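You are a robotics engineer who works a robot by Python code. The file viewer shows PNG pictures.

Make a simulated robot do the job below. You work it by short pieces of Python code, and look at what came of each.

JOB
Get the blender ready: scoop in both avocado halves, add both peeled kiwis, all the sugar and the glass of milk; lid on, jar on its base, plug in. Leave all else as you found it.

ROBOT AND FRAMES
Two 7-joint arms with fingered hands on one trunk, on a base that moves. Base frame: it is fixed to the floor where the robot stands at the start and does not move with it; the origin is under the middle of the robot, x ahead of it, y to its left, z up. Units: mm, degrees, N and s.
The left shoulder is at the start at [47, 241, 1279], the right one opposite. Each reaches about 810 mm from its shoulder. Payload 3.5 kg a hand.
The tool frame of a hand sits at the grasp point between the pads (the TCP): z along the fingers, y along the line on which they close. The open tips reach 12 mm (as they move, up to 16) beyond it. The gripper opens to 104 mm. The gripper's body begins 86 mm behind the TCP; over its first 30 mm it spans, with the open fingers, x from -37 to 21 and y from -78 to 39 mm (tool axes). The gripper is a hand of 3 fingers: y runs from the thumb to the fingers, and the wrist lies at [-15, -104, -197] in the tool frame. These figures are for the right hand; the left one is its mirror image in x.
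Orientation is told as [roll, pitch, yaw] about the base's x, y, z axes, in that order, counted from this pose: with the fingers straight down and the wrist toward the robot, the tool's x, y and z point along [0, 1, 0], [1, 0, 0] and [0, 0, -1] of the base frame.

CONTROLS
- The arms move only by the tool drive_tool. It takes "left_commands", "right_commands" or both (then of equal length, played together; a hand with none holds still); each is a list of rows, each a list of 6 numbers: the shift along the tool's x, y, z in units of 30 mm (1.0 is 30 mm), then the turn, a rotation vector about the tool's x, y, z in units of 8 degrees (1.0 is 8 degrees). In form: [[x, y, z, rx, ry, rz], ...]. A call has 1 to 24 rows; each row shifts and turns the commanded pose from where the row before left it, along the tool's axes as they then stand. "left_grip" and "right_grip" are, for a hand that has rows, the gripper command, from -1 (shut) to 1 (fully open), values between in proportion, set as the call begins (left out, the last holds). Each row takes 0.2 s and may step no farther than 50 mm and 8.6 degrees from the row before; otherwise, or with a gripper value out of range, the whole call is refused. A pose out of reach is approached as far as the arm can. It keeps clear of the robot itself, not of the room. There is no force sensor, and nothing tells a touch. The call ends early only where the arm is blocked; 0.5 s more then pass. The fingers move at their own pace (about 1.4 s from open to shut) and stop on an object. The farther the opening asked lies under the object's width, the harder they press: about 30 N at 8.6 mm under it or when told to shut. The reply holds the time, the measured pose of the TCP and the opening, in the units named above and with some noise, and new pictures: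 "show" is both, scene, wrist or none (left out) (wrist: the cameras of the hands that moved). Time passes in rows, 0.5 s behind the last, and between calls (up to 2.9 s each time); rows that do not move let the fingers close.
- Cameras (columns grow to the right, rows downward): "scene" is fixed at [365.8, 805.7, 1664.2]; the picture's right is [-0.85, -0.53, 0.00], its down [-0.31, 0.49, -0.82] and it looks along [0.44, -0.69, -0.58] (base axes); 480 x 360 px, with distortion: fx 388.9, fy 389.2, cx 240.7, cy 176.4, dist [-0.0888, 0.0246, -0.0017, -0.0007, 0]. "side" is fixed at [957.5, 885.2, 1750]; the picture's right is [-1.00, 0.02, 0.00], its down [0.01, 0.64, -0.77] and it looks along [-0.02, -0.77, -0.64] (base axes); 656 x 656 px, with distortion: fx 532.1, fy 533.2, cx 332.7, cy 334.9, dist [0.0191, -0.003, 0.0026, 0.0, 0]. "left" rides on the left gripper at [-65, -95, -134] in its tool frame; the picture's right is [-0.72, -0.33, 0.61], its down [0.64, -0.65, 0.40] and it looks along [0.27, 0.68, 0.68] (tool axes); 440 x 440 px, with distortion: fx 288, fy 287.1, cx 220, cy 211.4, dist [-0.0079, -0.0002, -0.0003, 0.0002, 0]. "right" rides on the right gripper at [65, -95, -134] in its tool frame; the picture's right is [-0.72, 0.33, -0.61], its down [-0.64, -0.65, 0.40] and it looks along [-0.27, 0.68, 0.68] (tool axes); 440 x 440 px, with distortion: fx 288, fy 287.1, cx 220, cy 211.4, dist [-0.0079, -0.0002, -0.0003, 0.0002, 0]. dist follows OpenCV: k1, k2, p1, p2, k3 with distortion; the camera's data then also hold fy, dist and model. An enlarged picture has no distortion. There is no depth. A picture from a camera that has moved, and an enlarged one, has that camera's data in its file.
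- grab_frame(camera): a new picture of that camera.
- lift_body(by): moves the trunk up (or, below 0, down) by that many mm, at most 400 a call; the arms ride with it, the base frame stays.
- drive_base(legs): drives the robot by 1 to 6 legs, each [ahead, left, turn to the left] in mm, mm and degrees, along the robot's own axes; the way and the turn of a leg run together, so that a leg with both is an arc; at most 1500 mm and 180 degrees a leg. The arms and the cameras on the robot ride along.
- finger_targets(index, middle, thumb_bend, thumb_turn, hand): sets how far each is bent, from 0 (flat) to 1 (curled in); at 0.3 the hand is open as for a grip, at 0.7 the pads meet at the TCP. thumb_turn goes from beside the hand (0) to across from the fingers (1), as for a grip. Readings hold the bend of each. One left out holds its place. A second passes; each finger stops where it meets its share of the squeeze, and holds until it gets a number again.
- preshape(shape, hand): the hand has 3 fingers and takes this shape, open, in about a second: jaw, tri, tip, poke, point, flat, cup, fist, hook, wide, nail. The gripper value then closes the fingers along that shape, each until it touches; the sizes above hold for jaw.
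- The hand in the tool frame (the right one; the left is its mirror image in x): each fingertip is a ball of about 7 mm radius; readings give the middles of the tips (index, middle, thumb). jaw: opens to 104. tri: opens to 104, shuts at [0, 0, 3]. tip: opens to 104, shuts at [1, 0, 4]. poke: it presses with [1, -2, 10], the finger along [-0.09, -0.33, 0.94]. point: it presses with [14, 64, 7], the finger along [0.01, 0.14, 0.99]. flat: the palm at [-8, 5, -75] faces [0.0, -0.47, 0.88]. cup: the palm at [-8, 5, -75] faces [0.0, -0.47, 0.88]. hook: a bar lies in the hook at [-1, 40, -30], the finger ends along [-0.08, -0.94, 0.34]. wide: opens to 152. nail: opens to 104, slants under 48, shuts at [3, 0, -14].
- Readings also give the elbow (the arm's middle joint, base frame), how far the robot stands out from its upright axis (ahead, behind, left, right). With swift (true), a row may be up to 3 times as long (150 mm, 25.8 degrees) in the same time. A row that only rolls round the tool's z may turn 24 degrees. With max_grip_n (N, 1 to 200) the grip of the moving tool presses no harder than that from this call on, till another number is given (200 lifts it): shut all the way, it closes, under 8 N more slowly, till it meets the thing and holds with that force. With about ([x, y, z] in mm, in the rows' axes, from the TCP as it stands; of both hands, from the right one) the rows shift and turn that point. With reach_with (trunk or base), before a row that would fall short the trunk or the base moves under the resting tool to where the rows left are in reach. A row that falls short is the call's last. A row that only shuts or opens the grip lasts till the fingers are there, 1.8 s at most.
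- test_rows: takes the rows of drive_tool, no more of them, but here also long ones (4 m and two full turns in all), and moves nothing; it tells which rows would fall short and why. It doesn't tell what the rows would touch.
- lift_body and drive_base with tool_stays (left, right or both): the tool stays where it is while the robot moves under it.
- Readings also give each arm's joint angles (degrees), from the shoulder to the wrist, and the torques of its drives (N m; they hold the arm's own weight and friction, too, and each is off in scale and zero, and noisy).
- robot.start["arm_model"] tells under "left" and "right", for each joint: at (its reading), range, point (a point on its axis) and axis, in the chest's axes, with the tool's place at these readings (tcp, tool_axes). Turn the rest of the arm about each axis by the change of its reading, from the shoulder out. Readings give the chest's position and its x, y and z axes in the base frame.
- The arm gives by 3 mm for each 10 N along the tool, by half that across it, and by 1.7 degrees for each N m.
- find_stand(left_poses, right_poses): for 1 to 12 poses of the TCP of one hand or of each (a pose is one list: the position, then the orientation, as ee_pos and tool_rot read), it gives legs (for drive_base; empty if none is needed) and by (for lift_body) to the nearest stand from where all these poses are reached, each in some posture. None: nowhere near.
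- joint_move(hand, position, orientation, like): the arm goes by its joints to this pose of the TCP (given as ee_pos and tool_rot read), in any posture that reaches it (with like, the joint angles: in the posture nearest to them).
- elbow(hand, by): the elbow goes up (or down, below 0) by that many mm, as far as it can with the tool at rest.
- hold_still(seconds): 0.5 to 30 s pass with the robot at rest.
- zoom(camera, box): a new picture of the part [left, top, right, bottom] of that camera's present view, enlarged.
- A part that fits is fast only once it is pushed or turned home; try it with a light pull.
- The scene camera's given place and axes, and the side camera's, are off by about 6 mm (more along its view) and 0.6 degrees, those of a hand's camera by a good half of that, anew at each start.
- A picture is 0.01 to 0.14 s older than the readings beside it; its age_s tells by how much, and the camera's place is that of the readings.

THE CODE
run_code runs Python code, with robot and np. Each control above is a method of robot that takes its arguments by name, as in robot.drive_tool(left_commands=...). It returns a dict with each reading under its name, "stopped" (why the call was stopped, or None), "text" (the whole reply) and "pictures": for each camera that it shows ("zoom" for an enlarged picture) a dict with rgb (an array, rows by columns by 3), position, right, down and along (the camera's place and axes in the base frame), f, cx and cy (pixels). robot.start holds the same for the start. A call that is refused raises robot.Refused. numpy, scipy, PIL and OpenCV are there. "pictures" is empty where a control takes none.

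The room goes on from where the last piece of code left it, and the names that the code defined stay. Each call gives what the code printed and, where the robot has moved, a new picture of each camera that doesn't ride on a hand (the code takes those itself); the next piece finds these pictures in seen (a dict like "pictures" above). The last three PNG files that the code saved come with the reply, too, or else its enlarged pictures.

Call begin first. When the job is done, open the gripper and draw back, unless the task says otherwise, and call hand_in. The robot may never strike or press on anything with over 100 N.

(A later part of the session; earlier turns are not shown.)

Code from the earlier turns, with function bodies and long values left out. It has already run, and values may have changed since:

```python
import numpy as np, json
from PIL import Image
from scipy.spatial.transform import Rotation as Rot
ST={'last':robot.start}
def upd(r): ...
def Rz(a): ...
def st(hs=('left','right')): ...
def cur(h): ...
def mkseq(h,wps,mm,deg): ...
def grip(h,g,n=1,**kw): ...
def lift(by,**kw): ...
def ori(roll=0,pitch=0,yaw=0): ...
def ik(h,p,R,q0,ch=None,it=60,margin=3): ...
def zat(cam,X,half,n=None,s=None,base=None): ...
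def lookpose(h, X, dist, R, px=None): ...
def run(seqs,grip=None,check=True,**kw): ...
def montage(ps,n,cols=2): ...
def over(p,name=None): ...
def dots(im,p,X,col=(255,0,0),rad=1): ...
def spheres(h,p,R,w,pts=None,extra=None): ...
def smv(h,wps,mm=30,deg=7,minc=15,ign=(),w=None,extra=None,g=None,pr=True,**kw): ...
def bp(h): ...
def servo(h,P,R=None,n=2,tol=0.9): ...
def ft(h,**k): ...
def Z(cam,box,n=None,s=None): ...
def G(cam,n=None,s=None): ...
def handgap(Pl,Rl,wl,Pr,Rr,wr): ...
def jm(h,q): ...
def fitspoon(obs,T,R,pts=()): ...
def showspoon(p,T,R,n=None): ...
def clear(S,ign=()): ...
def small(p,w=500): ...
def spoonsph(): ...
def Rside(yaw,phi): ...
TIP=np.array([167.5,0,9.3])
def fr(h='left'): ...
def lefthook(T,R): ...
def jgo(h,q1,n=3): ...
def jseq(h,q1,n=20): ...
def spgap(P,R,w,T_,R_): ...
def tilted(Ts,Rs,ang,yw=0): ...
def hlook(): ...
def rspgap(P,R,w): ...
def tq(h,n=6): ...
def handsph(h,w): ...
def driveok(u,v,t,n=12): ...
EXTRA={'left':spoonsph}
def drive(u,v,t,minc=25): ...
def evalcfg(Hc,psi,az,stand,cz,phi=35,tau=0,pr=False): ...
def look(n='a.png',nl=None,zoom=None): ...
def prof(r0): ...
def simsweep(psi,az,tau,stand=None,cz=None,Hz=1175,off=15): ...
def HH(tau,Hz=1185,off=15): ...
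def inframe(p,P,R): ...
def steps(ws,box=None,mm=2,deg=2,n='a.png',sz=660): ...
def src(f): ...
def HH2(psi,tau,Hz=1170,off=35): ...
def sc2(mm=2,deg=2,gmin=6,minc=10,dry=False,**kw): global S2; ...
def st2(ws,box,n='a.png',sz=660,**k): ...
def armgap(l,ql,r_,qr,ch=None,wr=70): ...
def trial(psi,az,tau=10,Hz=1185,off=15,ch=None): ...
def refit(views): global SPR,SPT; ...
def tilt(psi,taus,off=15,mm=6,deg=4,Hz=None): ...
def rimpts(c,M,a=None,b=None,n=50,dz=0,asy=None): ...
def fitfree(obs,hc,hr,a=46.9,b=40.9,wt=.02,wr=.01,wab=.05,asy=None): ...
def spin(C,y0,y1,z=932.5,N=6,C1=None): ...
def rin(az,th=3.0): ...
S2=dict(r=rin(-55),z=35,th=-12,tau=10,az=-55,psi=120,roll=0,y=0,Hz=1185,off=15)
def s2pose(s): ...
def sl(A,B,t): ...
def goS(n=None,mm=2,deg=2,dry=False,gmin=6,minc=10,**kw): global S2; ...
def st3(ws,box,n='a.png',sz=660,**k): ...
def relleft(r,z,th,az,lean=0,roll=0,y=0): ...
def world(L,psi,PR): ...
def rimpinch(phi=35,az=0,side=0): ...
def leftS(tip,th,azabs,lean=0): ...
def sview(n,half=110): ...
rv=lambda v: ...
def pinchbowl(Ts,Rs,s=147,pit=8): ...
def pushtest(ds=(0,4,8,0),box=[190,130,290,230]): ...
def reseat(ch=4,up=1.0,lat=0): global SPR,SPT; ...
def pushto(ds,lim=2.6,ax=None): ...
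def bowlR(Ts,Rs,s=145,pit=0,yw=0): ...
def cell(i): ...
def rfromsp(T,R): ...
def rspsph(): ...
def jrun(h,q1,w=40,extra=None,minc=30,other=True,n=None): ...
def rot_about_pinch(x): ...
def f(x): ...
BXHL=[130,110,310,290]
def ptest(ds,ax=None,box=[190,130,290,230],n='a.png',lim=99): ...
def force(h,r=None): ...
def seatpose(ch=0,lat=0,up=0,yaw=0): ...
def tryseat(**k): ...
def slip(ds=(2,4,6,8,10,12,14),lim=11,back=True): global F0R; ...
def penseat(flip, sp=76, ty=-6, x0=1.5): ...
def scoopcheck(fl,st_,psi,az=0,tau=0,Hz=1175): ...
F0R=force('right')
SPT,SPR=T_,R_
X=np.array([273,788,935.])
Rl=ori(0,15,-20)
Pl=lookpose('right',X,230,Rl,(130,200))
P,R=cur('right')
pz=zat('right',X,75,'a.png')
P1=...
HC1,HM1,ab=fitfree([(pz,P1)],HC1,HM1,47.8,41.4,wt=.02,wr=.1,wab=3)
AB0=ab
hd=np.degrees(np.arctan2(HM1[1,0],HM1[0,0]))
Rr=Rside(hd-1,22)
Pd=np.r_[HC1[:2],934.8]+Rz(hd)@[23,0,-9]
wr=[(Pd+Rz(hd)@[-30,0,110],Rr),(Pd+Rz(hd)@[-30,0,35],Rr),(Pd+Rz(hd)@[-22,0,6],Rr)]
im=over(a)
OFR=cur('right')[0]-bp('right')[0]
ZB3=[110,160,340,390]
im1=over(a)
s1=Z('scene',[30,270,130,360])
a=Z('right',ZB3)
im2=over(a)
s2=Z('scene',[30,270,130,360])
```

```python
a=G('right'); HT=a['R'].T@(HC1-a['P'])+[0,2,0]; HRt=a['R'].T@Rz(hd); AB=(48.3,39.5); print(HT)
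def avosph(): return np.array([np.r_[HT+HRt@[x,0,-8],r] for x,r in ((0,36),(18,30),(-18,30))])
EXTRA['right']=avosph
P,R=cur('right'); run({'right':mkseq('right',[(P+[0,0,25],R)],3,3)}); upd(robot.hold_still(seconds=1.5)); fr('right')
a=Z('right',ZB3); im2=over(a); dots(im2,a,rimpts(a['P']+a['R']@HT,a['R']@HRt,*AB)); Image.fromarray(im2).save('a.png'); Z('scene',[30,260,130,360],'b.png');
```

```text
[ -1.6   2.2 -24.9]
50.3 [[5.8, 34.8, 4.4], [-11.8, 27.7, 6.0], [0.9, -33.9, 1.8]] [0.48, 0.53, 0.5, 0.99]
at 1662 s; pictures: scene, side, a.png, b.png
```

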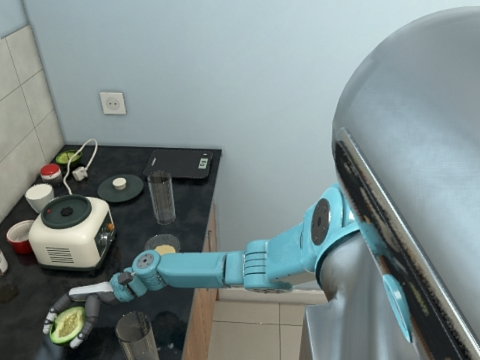

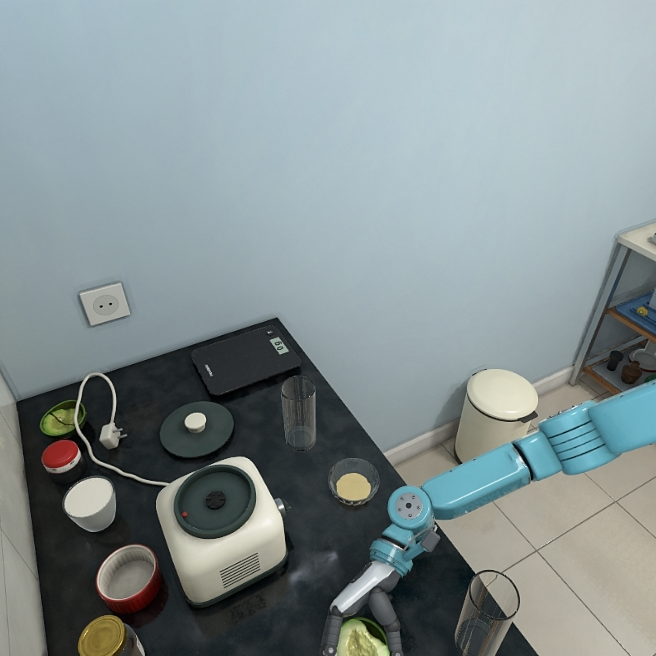

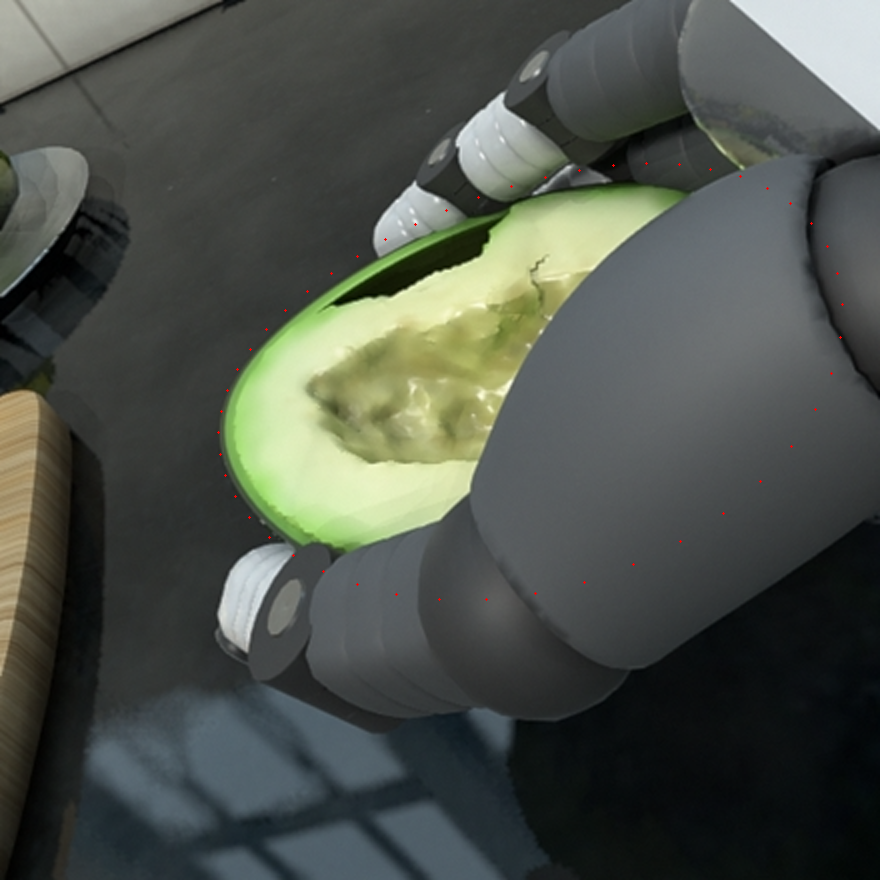

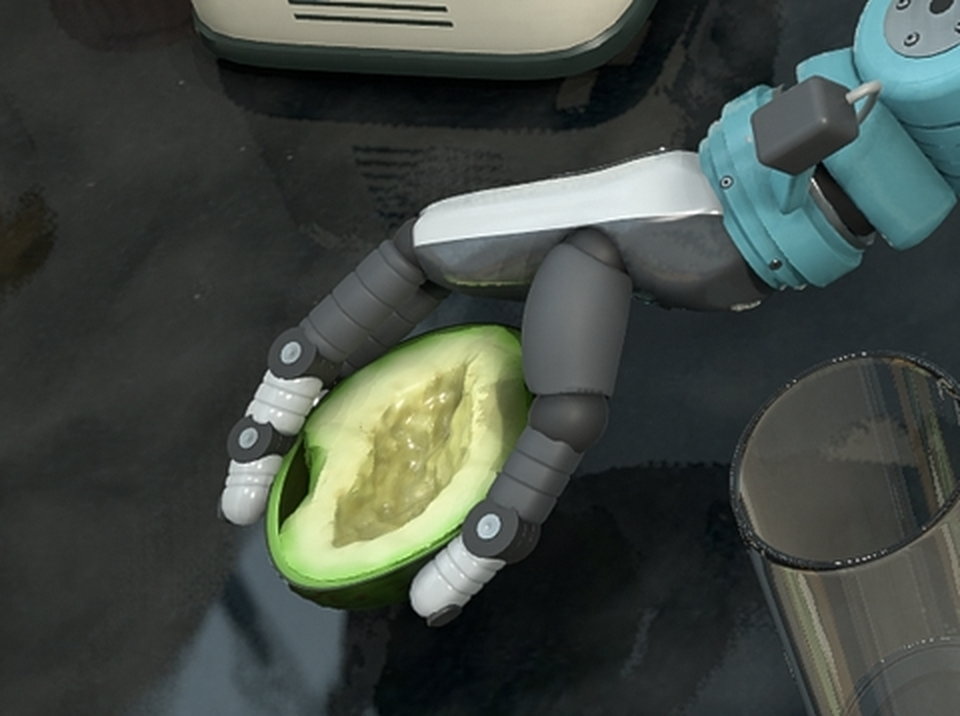

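```python
qL=np.array(ST['last']['left_joint angles']); qR=np.array([20,30,-25,90,85,-55,30.])
SW=[(46,15,-8),(44,-4,-10),(37,-20,5),(20,-30,25),(0,-31,45),(-14,-28,55)]
for psi in (60,75,90,105):
  for tau in (0,12):
   for lean in (0,-12):
    out=[];q=qL;q2=qR
    for r_,z_,th in SW:
        s=dict(S2,r=r_,z=z_,th=th,az=0,psi=psi,tau=tau,lean=lean,roll=0,y=0,Hz=1185,off=10); l,r=s2pose(s)
        q,e,ea,pl=ik('left',*l,q); q2,e2,ea2,pr_=ik('right',*r,q2)
        cl=min(v[0] for v in clear(spheres('left',*l,0,pl,spoonsph())).values()); cr=min(v[0] for v in clear(spheres('right',*r,50,pr_,avosph())).values())
        out.append((round(jm('left',q)) if e+ea<1 else -1,round(cl),round(handgap(*l,0,*r,52)[0])))
    print(psi,tau,lean,out,round(jm('right',q2)),round(cr))
```

```text
60 0 0 [(42, 107, 80), (42, 89, 66), (40, 72, 59), (33, 60, 48), (25, 56, 36), (21, 50, 26)] 19 48
60 0 -12 [(47, 107, 81), (46, 88, 62), (46, 72, 54), (40, 60, 42), (33, 56, 30), (29, 55, 21)] 19 48
60 12 0 [(39, 97, 80), (38, 79, 66), (34, 63, 59), (27, 54, 48), (20, 47, 36), (16, 38, 26)] 24 48
60 12 -12 [(45, 97, 81), (45, 79, 62), (42, 63, 54), (35, 54, 42), (28, 51, 30), (24, 35, 20)] 24 48
75 0 0 [(22, 107, 80), (22, 89, 66), (29, 72, 59), (30, 60, 48), (36, 56, 36), (35, 57, 26)] 31 48
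75 0 -12 [(35, 107, 81), (35, 88, 62), (48, 72, 54), (53, 60, 42), (49, 56, 30), (46, 57, 21)] 31 48
75 12 0 [(47, 97, 80), (48, 79, 66), (50, 63, 59), (44, 54, 48), (41, 54, 36), (38, 54, 26)] 33 48
75 12 -12 [(49, 97, 81), (48, 79, 62), (54, 63, 54), (49, 54, 42), (44, 54, 30), (42, 46, 20)] 33 48
90 0 0 [(27, 107, 80), (27, 89, 66), (43, 72, 59), (47, 60, 48), (46, 56, 36), (43, 57, 26)] 38 48
90 0 -12 [(36, 107, 81), (35, 88, 62), (47, 72, 54), (48, 60, 42), (50, 56, 30), (47, 57, 21)] 38 48
90 12 0 [(35, 97, 80), (35, 79, 66), (45, 63, 59), (46, 54, 48), (41, 54, 36), (38, 58, 26)] 39 48
90 12 -12 [(42, 97, 81), (42, 79, 62), (47, 63, 54), (50, 54, 42), (46, 54, 30), (43, 58, 20)] 39 48
105 0 0 [(20, 107, 80), (20, 89, 66), (35, 72, 59), (44, 60, 48), (41, 56, 36), (38, 57, 26)] 37 48
105 0 -12 [(28, 107, 81), (28, 88, 62), (42, 72, 54), (46, 60, 42), (47, 56, 30), (44, 57, 20)] 37 48
105 12 0 [(26, 97, 80), (26, 79, 66), (43, 63, 59), (42, 54, 48), (38, 54, 36), (34, 58, 26)] 40 48
105 12 -12 [(34, 97, 81), (33, 79, 62), (44, 63, 54), (47, 54, 42), (44, 54, 30), (41, 58, 20)] 40 48
at 1662 s; pictures: none, as the robot has not moved
```

```python
S2=dict(r=85,z=60,th=35,az=0,psi=85,tau=5,lean=0,roll=0,y=0,Hz=1185,off=10); lA,rA=s2pose(S2)
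P,R=cur('left'); smv('left',[(P+[0,60,50],R),lA],12,5,w=0,extra=spoonsph(),minc=20)
P,R=cur('right')
seq=[(P+[5,0,90],R),(P+[15,30,230],Rz(8)@R),(np.array([300,1020,1190.]),rA[1]),rA]
sq=mkseq('right',seq,14,5); print(min(handgap(*lA,0,*x,52)[0] for x in sq))
smv('right',seq,14,5,w=52,extra=avosph(),minc=15,ign=('counter',)); fr('right')
OFFL=cur('left')[0]-bp('left')[0]; print(OFFL)
r=look('a.png',None,[20,90,340,410]); pl=G('left',s=2); im=over(pl); dots(im,pl,rimpts(r[4],r[5],*AB)); Image.fromarray(im).save('b.png')
```

```text
left ikerr 0.3 q [ 50.3  35.7 -51.6 103.6 -51.8 -32.4 -96.9] elb [ -21.5 1558.9 1201.7] [('jar', (95, 0, 48)), ('jhandle', (109, 0, 36)), ('rack0', (134, 11, 58)), ('spout', (136, 0, 0))]
151.4
right ikerr 0.3 q [ 44.3  21.1 -43.7  98.   38.8 -44.9  79.4] elb [ -14.4  830.2 1160.5] [('glassA', (45, 0, 39)), ('jar', (48, 42, 41)), ('spout', (50, 41, 41)), ('sugar', (69, 0, 38))]
  dev right [-0.7  2.8 -0.8] 0.3
49.8 [[5.8, 34.8, 4.4], [-12.4, 28.4, 5.6], [0.9, -35.2, 3.0]] [0.48, 0.53, 0.5, 0.99]
[-0.8 -0.6  1.2]
tip in H [82.9 -1.4 60.6] tq [2.82, -0.48, -0.08, -0.13] [3.31, -0.24, 1.03, 0.02] w 49.8 [-48.4, 49.1, -41.6]
at 1676 s; pictures: scene, side, a.png, b.png
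```

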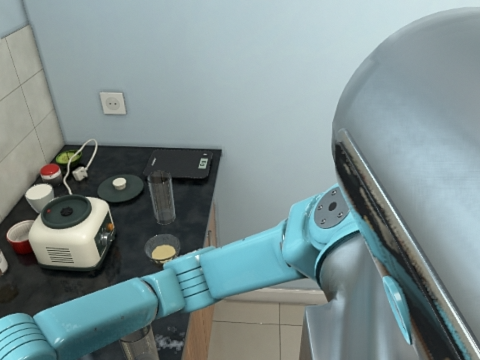

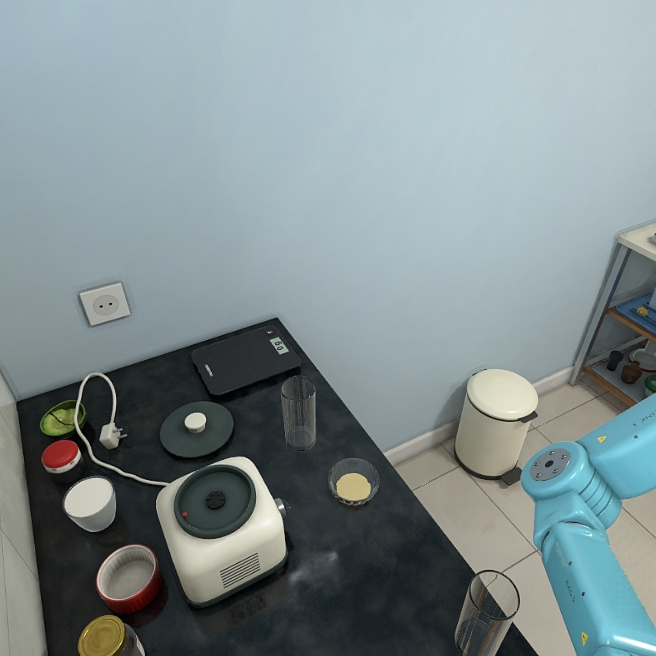

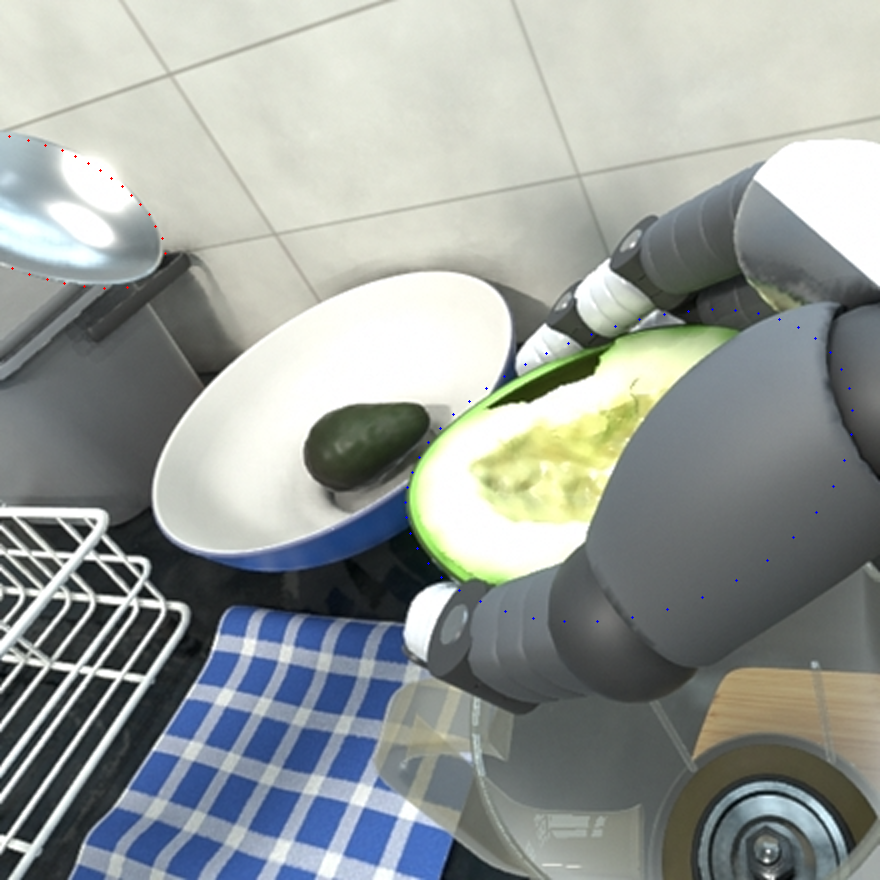

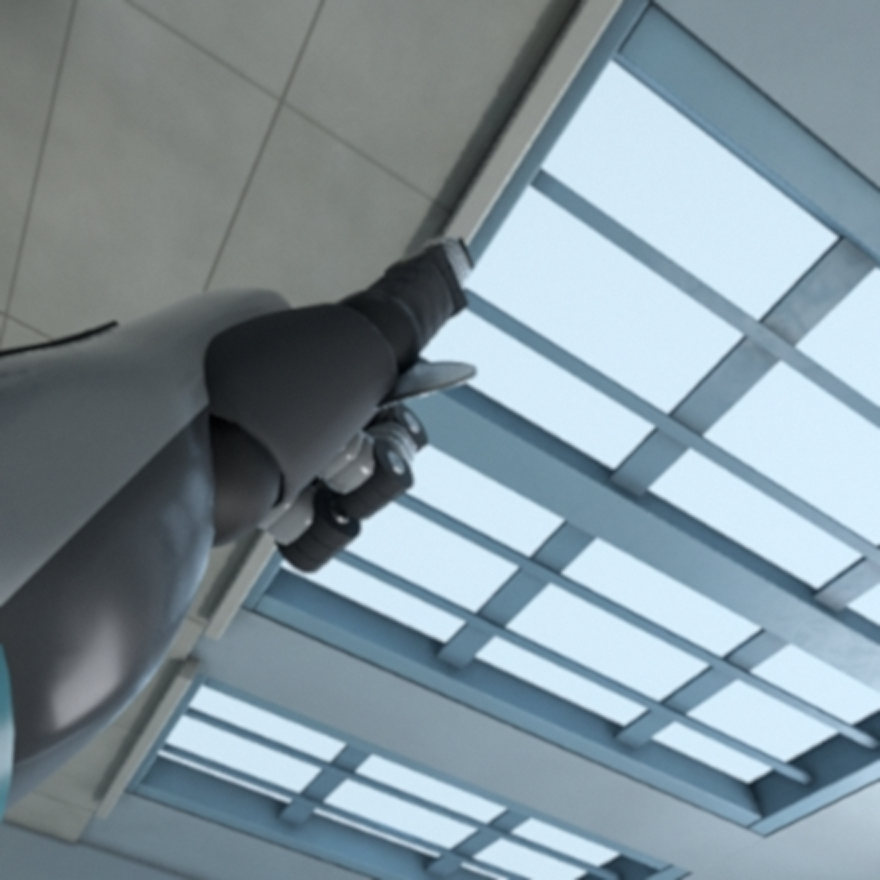

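```python
ZS=[90,130,310,350]
def tailpx():
    return small(over(Z('left',[190,150,280,210])),220)
def sw(steps,box=None,n='a.png',sz=600,lim=7.0,mm=1.5,deg=1.5,cols=3):
    box=box or ZS; ims=[]
    for s in steps:
        goS(mm=mm,deg=deg,**s); b=G('left'); a=G('right'); T=b['P']+b['R']@SPT; R=b['R']@SPR; hc=a['P']+a['R']@HT; hr=a['R']@HRt
        F=-(force('right')-F0R); print(s,'tip',(hr.T@(T+R@TIP-hc)).round(1),'F_H',(hr.T@F).round(1),'F_sp',(R.T@F).round(1),ST['last']['right_fingertips'])
        p=Z('right',box); im=showspoon(p,T,R); dots(im,p,rimpts(hc,hr,*AB),(0,0,255)); im=small(im,sz); t=tailpx(); im[-t.shape[0]:,-t.shape[1]:]=t; ims.append(im)
        if (R.T@F)[0]>lim or np.linalg.norm(F)>lim+3: print('LIMIT'); break
    montage(ims,n,min(cols,len(ims)))
goS(mm=6,deg=3,r=50,z=25,th=0); OFFL=OFFL+(s2pose(S2)[0][0]-OFFL-bp('left')[0]); print(OFFL)
goS(r=46,z=12,th=-8); F0R=force('right')
sw([dict(r=44.5,z=6),dict(r=44,z=2),dict(z=-2)])
```

```text
gap 96.3 ('jar', (113, 11, 49)) ('jar', (48, 0, 41)) w 49.8 -35.2
[-0.5 -0.5  0.7]
gap 78.5 ('jar', (100, 7, 49)) ('jar', (48, 0, 41)) w 49.8 -35.2
gap 76.3 ('jar', (94, 4, 49)) ('jar', (48, 0, 41)) w 49.8 -35.2
{'r': 44.5, 'z': 6} tip [41.  -0.4  6.9] F_H [ 1.2 -1.1 -0.5] F_sp [ 0.7  1.1 -1.1] [[5.8, 34.8, 4.4], [-12.4, 28.4, 5.6], [0.9, -35.2, 3.0]]
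gap 72.7 ('jar', (91, 2, 49)) ('jar', (48, 0, 41)) w 49.8 -35.2
{'r': 44, 'z': 2} tip [40.3 -1.3  3. ] F_H [-0.1  0.1 -0.2] F_sp [ 0.1 -0.1  0.2] [[5.8, 34.8, 4.4], [-12.4, 28.4, 5.6], [0.9, -35.2, 3.0]]
gap 69.3 ('jar', (87, 2, 49)) ('jar', (48, 0, 41)) w 49.8 -35.2
{'z': -2} tip [41.1 -0.8 -1. ] F_H [-0.6  0.2 -0.3] F_sp [ 0.3 -0.2  0.6] [[5.8, 34.8, 4.4], [-12.4, 28.4, 5.6], [0.9, -35.2, 3.0]]
at 1683 s; pictures: scene, side, a.png
```

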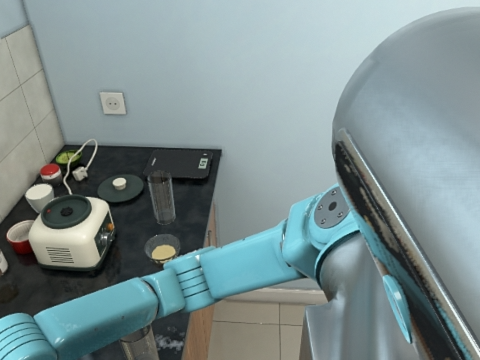

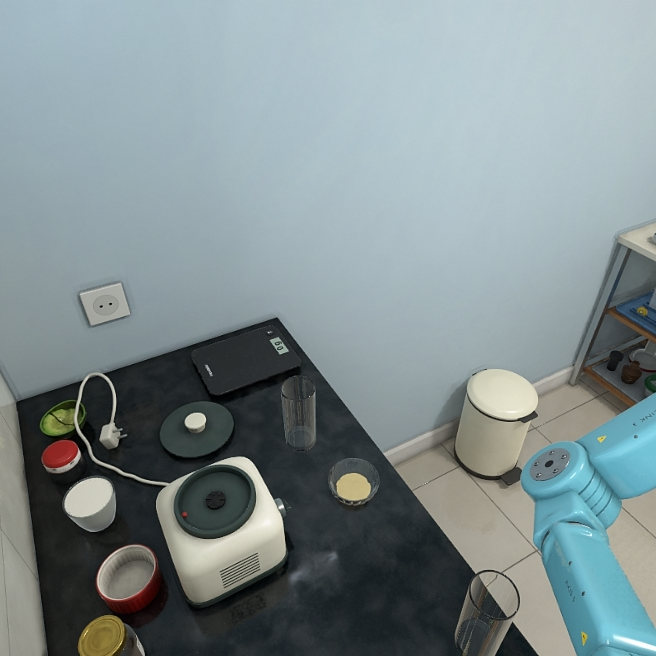

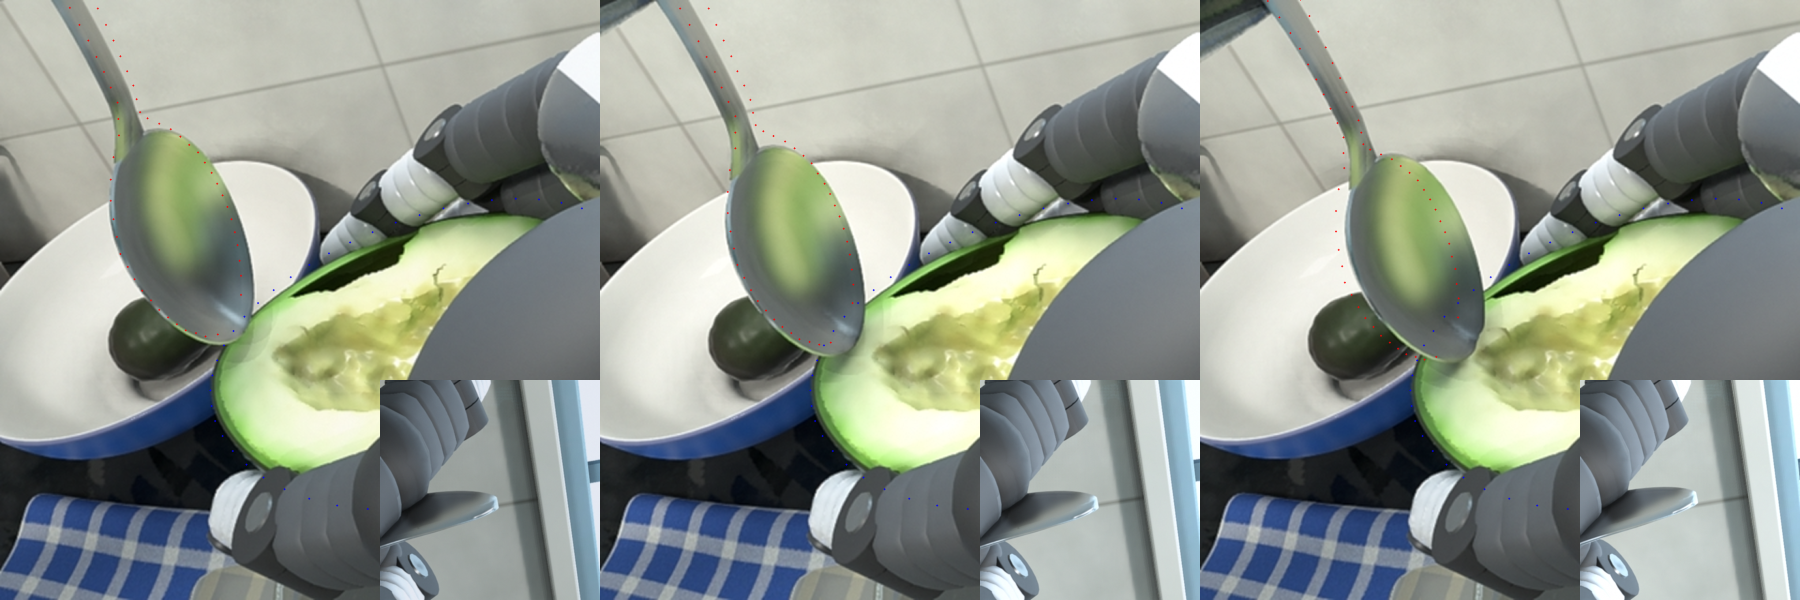

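```python
sw([dict(r=45,z=-7,th=-10),dict(r=44,z=-13,th=-8),dict(r=42,z=-19,th=-3)])
```

```text
gap 63.9 ('jar', (82, 3, 49)) ('jar', (48, 0, 41)) w 49.7 -35.2
{'r': 45, 'z': -7, 'th': -10} tip [40.8 -0.5 -5.8] F_H [-0.1  0.6 -1.3] F_sp [ 1.3 -0.6  0.3] [[5.8, 34.8, 4.4], [-12.4, 28.4, 5.6], [0.9, -35.2, 3.0]]
gap 60.0 ('jar', (76, 4, 49)) ('jar', (48, 0, 41)) w 49.7 -35.2
{'r': 44, 'z': -13, 'th': -8} tip [ 40.3  -0.8 -11.1] F_H [ 0.3  0.1 -1.6] F_sp [ 1.6 -0.1 -0.1] [[5.8, 34.8, 4.4], [-12.4, 28.4, 5.6], [0.9, -35.2, 3.0]]
gap 57.3 ('jar', (69, 4, 49)) ('jar', (48, 0, 41)) w 49.7 -34.9
{'r': 42, 'z': -19, 'th': -3} tip [ 38.8   0.4 -13.8] F_H [ 0.8 -0.1 -4.3] F_sp [ 4.4  0.1 -0.5] [[5.8, 34.8, 4.4], [-12.4, 28.4, 5.6], [0.5, -34.9, 3.5]]
at 1688 s; pictures: scene, side, a.png
```

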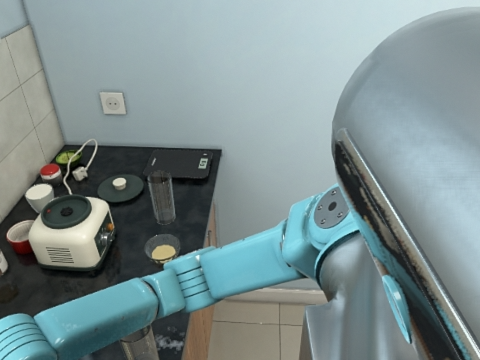

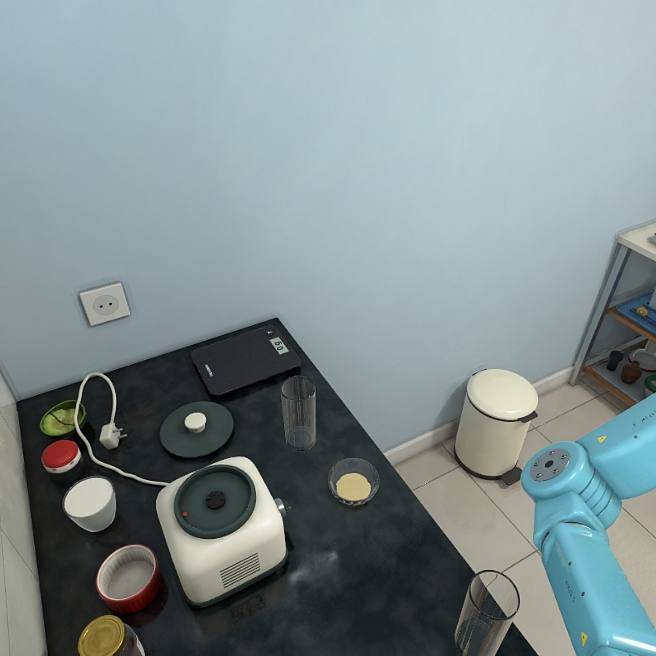

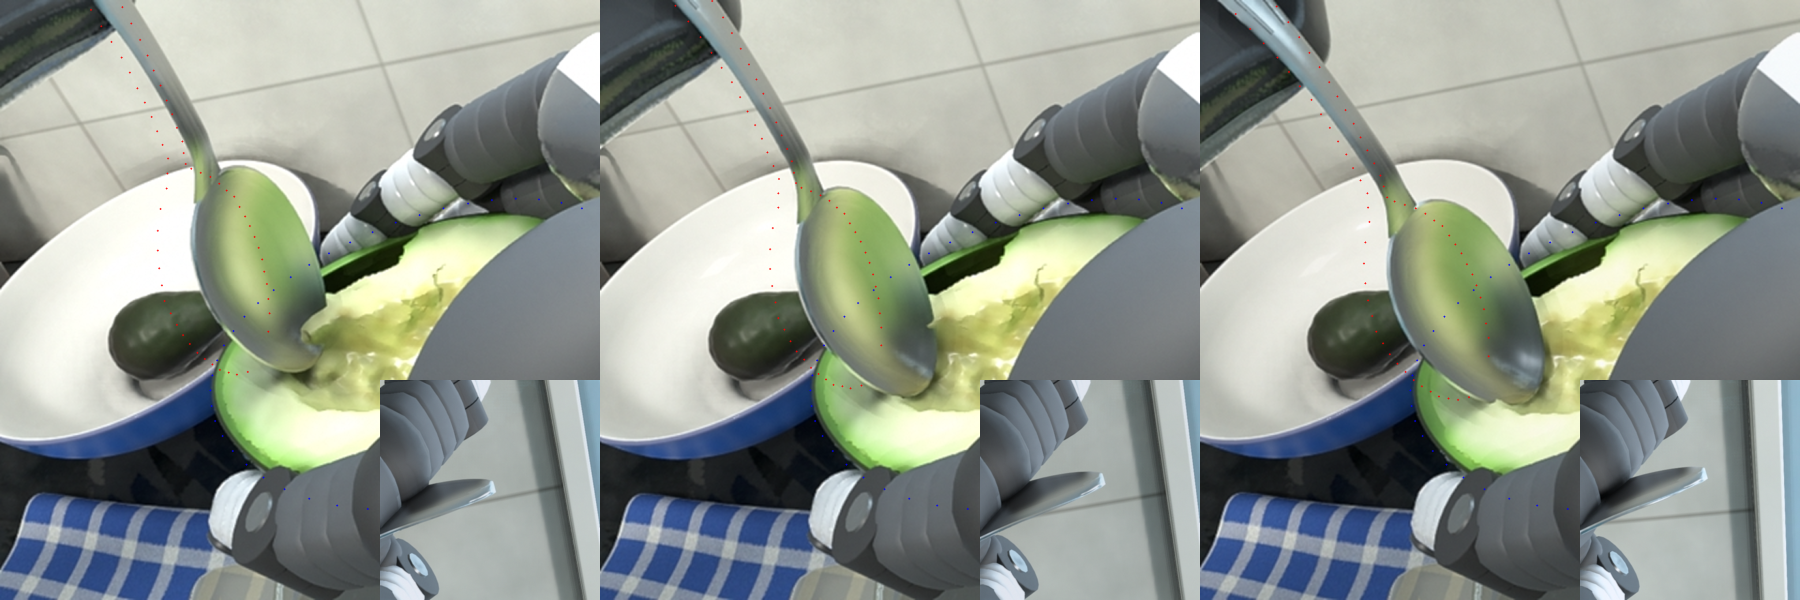

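```python
ZS=[60,90,320,350]
sw([dict(r=42,z=-8,th=-5),dict(r=44,z=12,th=-12),dict(r=46,z=14,th=-30)],mm=3,deg=3); fr('left')
```

```text
gap 59.1 ('jar', (72, 0, 49)) ('jar', (48, 0, 41)) w 49.7 -34.8
{'r': 42, 'z': -8, 'th': -5} tip [38.8  0.1 -7.1] F_H [ 0.1  0.5 -0.1] F_sp [ 0.1 -0.5 -0.1] [[5.8, 34.8, 4.4], [-12.4, 28.4, 5.6], [0.5, -34.8, 2.8]]
gap 67.0 ('jar', (83, 0, 49)) ('jar', (48, 0, 41)) w 49.7 -34.8
{'r': 44, 'z': 12, 'th': -12} tip [41.3  0.3 13.8] F_H [ 0.1 -0.1 -0.3] F_sp [ 0.3  0.1 -0.1] [[5.8, 34.8, 4.4], [-12.4, 28.4, 5.6], [0.5, -34.8, 2.8]]
gap 41.1 ('jar', (101, 0, 49)) ('jar', (48, 0, 41)) w 49.7 -34.8
{'r': 46, 'z': 14, 'th': -30} tip [43.3  0.3 15.4] F_H [ 0.9 -1.4 -0.3] F_sp [ 0.7  1.4 -0.6] [[5.8, 34.8, 4.4], [-12.4, 28.4, 5.6], [0.5, -34.8, 2.8]]
0.0 [[-7.8, -1.3, -64.9], [10.4, -2.8, -67.5], [-48.4, 49.1, -41.6]] [1.0, 1.0, 0.78, 0.13]
at 1692 s; pictures: scene, side, a.png
```

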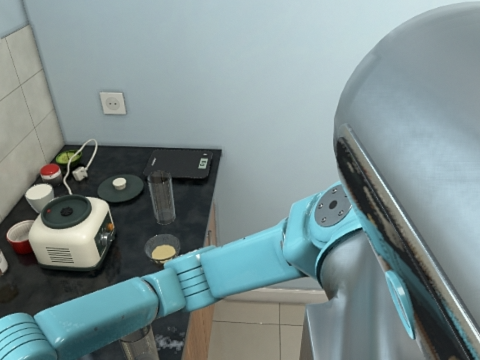

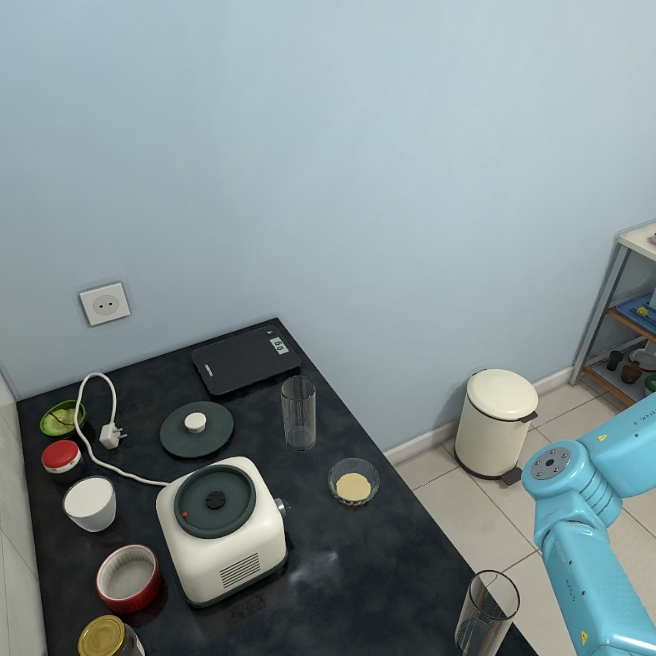

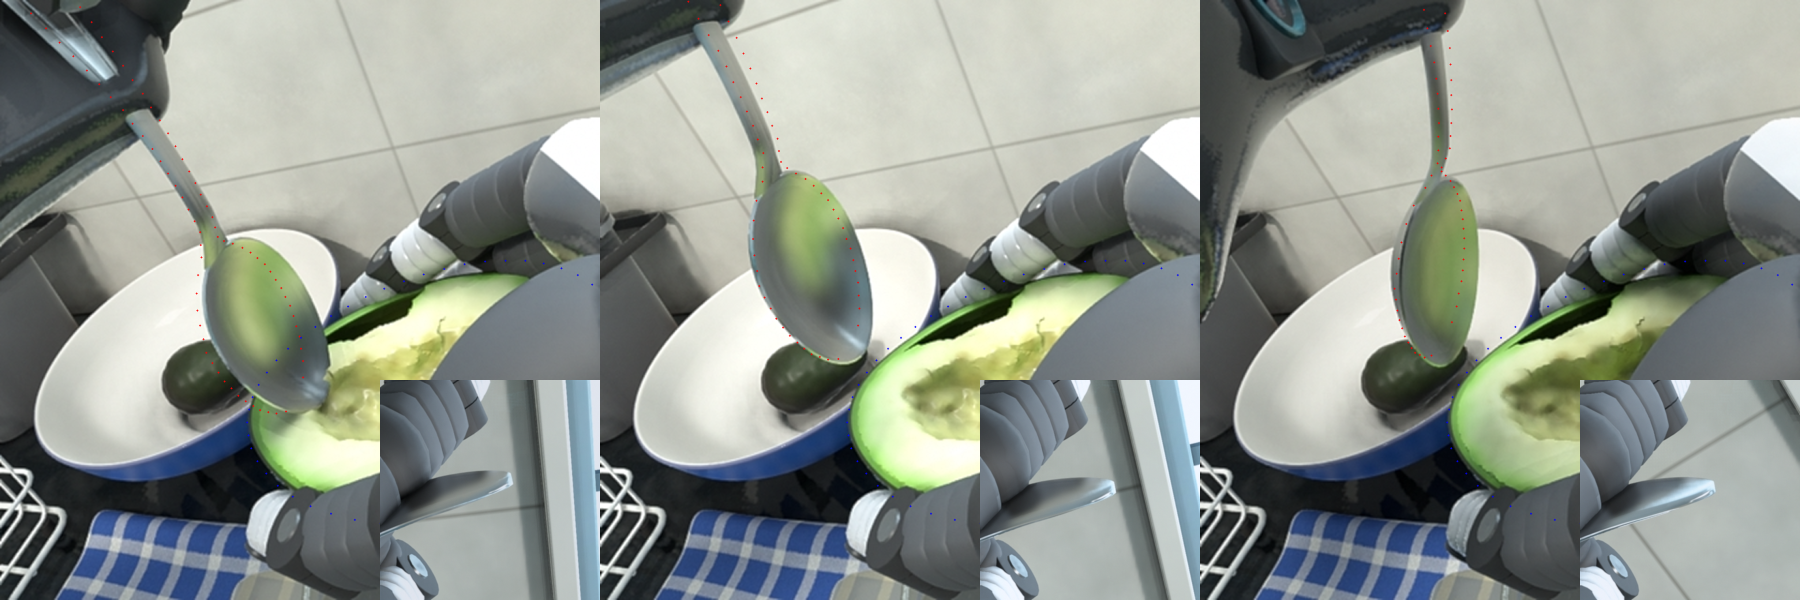

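```python
goS(mm=5,deg=4,r=60,z=40,th=0); goS(mm=6,deg=4,r=85,z=45,th=60)
i0=small(over(Z('left',BXHL)),500)
ft('left',thumb_bend=1.0,thumb_turn=0.3); upd(robot.hold_still(seconds=2)); fr('left')
i1=small(over(Z('left',BXHL)),500); PL1=Z('left',BXHL)
goS(mm=6,deg=4,r=60,z=35,th=35); PA1,B1=sview('a.png',90)
goS(mm=6,deg=4,r=55,z=25,th=-15); PA2,B2=sview('b.png',90); i2=small(showspoon(Z('left',BXHL),B2['P']+B2['R']@SPT,B2['R']@SPR),500)
Image.fromarray(np.hstack([i0,i1,i2])).save('c.png')
```

```text
gap 49.1 ('jar', (106, 0, 49)) ('jar', (48, 0, 41)) w 49.7 -34.8
gap 116.0 ('jar', (123, 13, 49)) ('jar', (48, 0, 41)) w 49.7 -34.8
{'thumb_bend': 1.0, 'thumb_turn': 0.3} [[-8.3, -1.9, -66.1], [9.7, -3.7, -70.1], [-46.8, 42.2, -38.7]] [1.0, 1.0, 0.9, 0.16]
49.1 [[-8.3, -1.9, -66.1], [9.7, -3.7, -70.1], [-46.1, 41.4, -38.8]] [1.0, 1.0, 0.83, 0.16]
gap 114.6 ('jar', (117, 6, 49)) ('jar', (48, 0, 41)) w 49.7 -34.8
gap 76.1 ('jar', (113, 12, 49)) ('jar', (48, 0, 41)) w 49.7 -34.8
at 1706 s; pictures: scene, side, a.png, b.png, c.png
```

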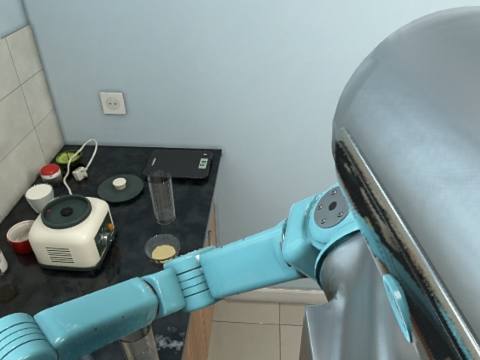

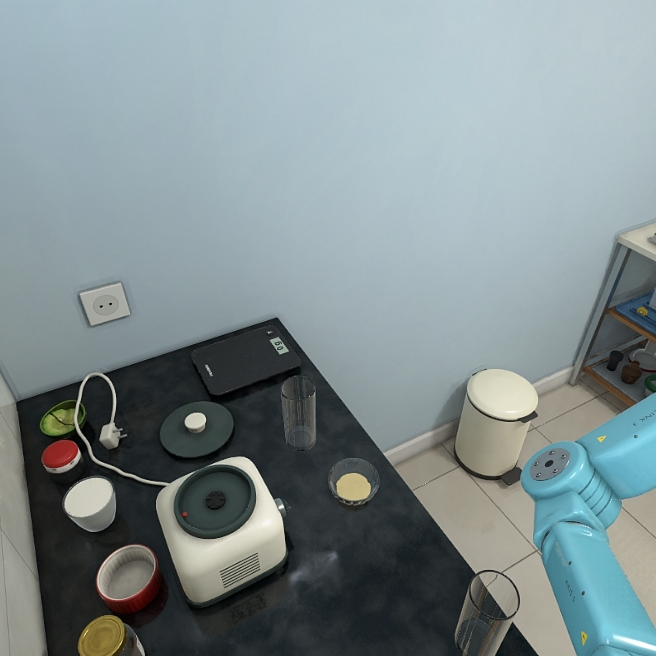

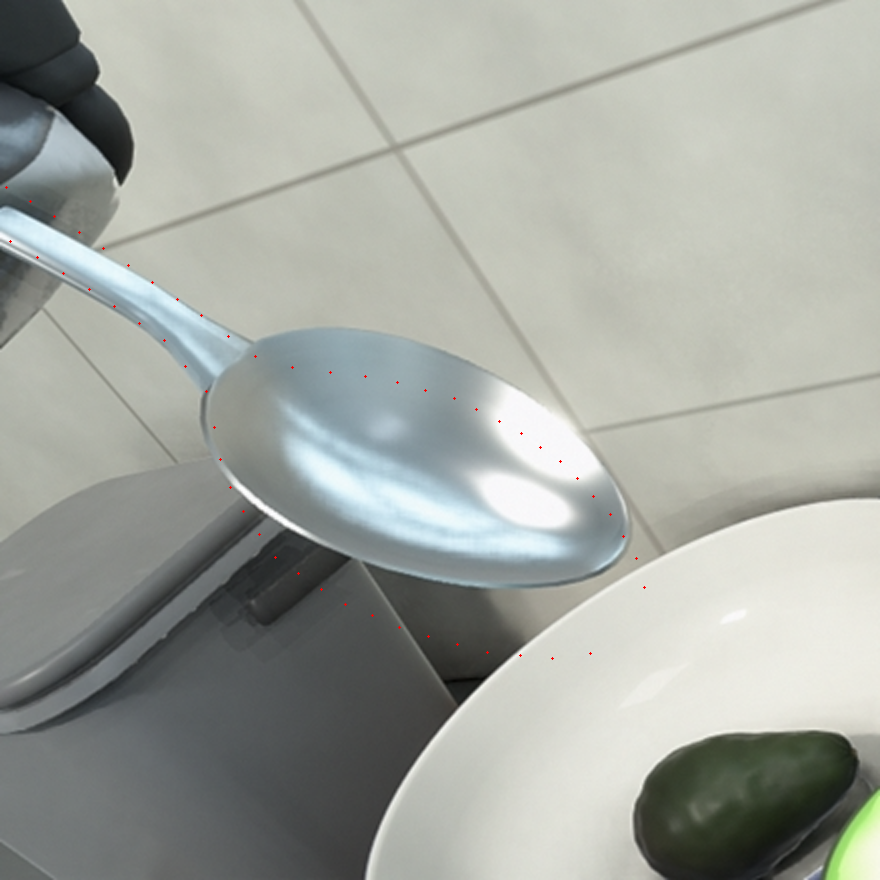

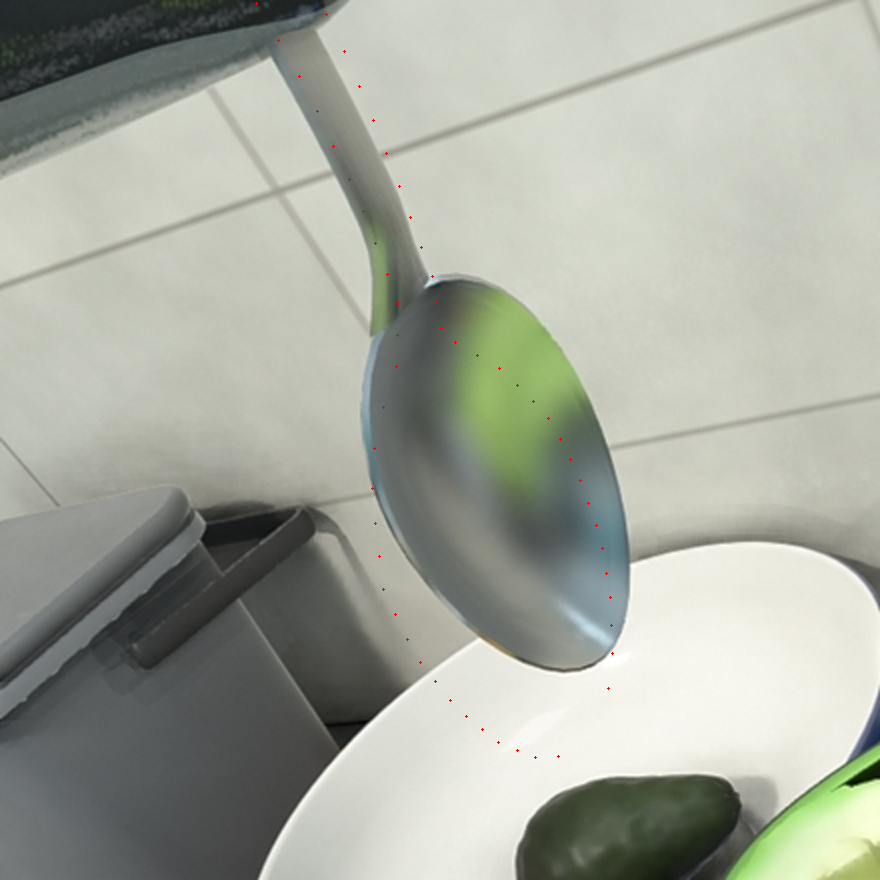

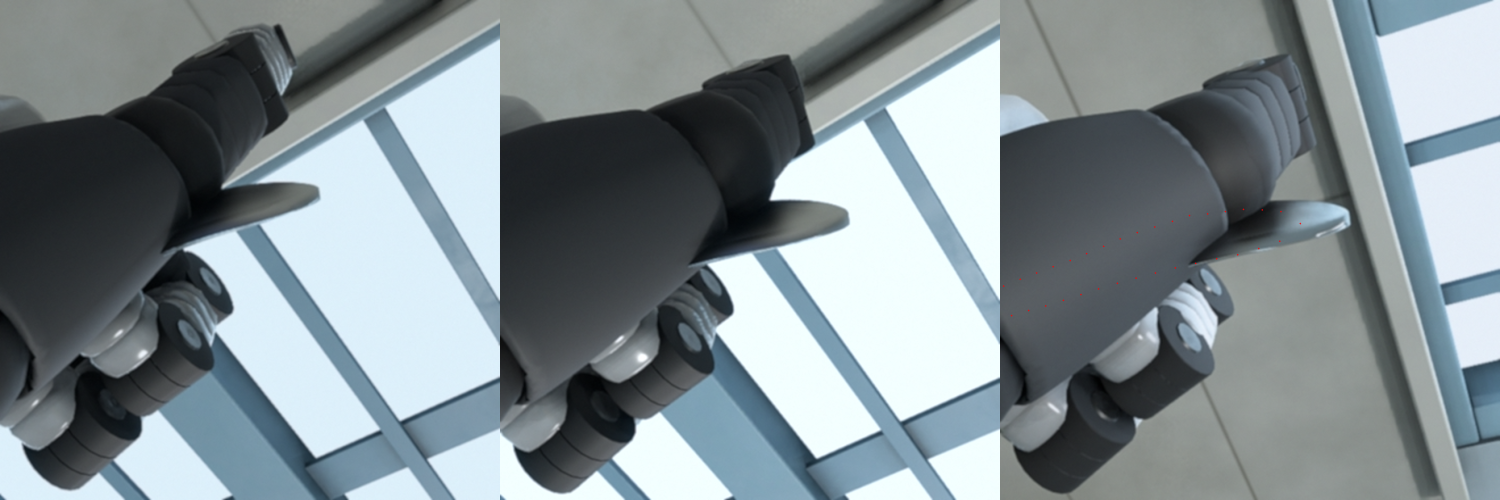

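```python
PT1=np.array([(255,343),(300,329),(350,328),(420,343),(490,376),(555,420),(603,470),(628,520),(625,555),(600,575),(550,586),(490,586),(420,576),(350,556),(280,523),(230,477),(203,430),(207,395),(200,315),(150,283),(100,253),(30,216),(180,362),(140,322),(80,286),(20,252)],float)
PT2=np.array([(430,281),(460,274),(500,287),(545,330),(585,395),(612,465),(628,540),(626,610),(610,655),(585,669),(550,669),(505,653),(455,615),(410,555),(378,490),(362,420),(367,360),(371,310),(368,250),(345,190),(310,120),(280,62),(425,270),(405,220),(375,155),(345,90),(325,50)],float)
PT3=np.array([(478,356),(530,353),(580,358),(580,412),(520,428),(450,442),(380,457)],float)
obs=[(inframe(PA1,B1['P'],B1['R']),PT1),(inframe(PA2,B2['P'],B2['R']),PT2),(inframe(PL1,PL1['P'],PL1['R']),PT3)]
T_,R_,e=fitspoon(obs,SPT,SPR,pts=[(obs[2][0],0,613,386)]); print(e,T_,R_.round(2).tolist(),T_+R_@TIP,'old',SPT+SPR@TIP,np.degrees(Rot.from_matrix(SPR.T@R_).as_rotvec())); SPT,SPR=T_,R_
b=B2; Image.fromarray(np.hstack([small(showspoon(PA1,B1['P']+B1['R']@SPT,B1['R']@SPR),600),small(showspoon(PA2,b['P']+b['R']@SPT,b['R']@SPR),600),small(showspoon(PL1,PL1['P']+PL1['R']@SPT,PL1['R']@SPR),600)])).save('b.png')
goS(mm=3,deg=3,r=48,z=14,th=-26); F0R=force('right')
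sw([dict(r=47.5,z=6,th=-28),dict(r=47.5,z=2),dict(z=-2)])
```

```text
0.7510185347850058 [-49.2 -21.4 -61.8] [[0.81, -0.19, 0.56], [0.42, 0.85, -0.32], [-0.41, 0.5, 0.77]] [  91.6   46.1 -123.3] old [  97.9   41.  -130.8] [ 1.3 -1.8  6.5]
gap 44.7 ('jar', (102, 6, 49)) ('jar', (48, 0, 41)) w 49.7 -34.8
gap 39.5 ('jar', (94, 5, 49)) ('jar', (48, 0, 41)) w 49.7 -34.8
{'r': 47.5, 'z': 6, 'th': -28} tip [44.6  0.1  7.4] F_H [-1.7  1.   0.7] F_sp [-1.4 -1.   1.2] [[5.8, 34.8, 4.4], [-12.4, 28.4, 5.6], [0.5, -34.8, 2.8]]
gap 35.6 ('jar', (91, 2, 49)) ('jar', (48, 0, 41)) w 49.7 -34.8
{'r': 47.5, 'z': 2} tip [44.3 -0.4  3.2] F_H [-0.8  0.9  0.2] F_sp [-0.6 -0.9  0.6] [[5.8, 34.8, 4.4], [-12.4, 28.4, 5.6], [0.5, -34.8, 2.8]]
  dev right [-0.8  2.6 -2.6] 0.5
gap 31.6 ('jar', (87, 2, 49)) ('jar', (48, 0, 41)) w 49.7 -34.8
{'z': -2} tip [45.4 -1.6 -0.1] F_H [-2.4  1.9 -1.4] F_sp [ 0.1 -1.9  2.8] [[5.8, 34.8, 4.4], [-12.4, 28.4, 5.6], [0.5, -34.8, 2.8]]
at 1711 s; pictures: scene, side, b.png, a.png
```

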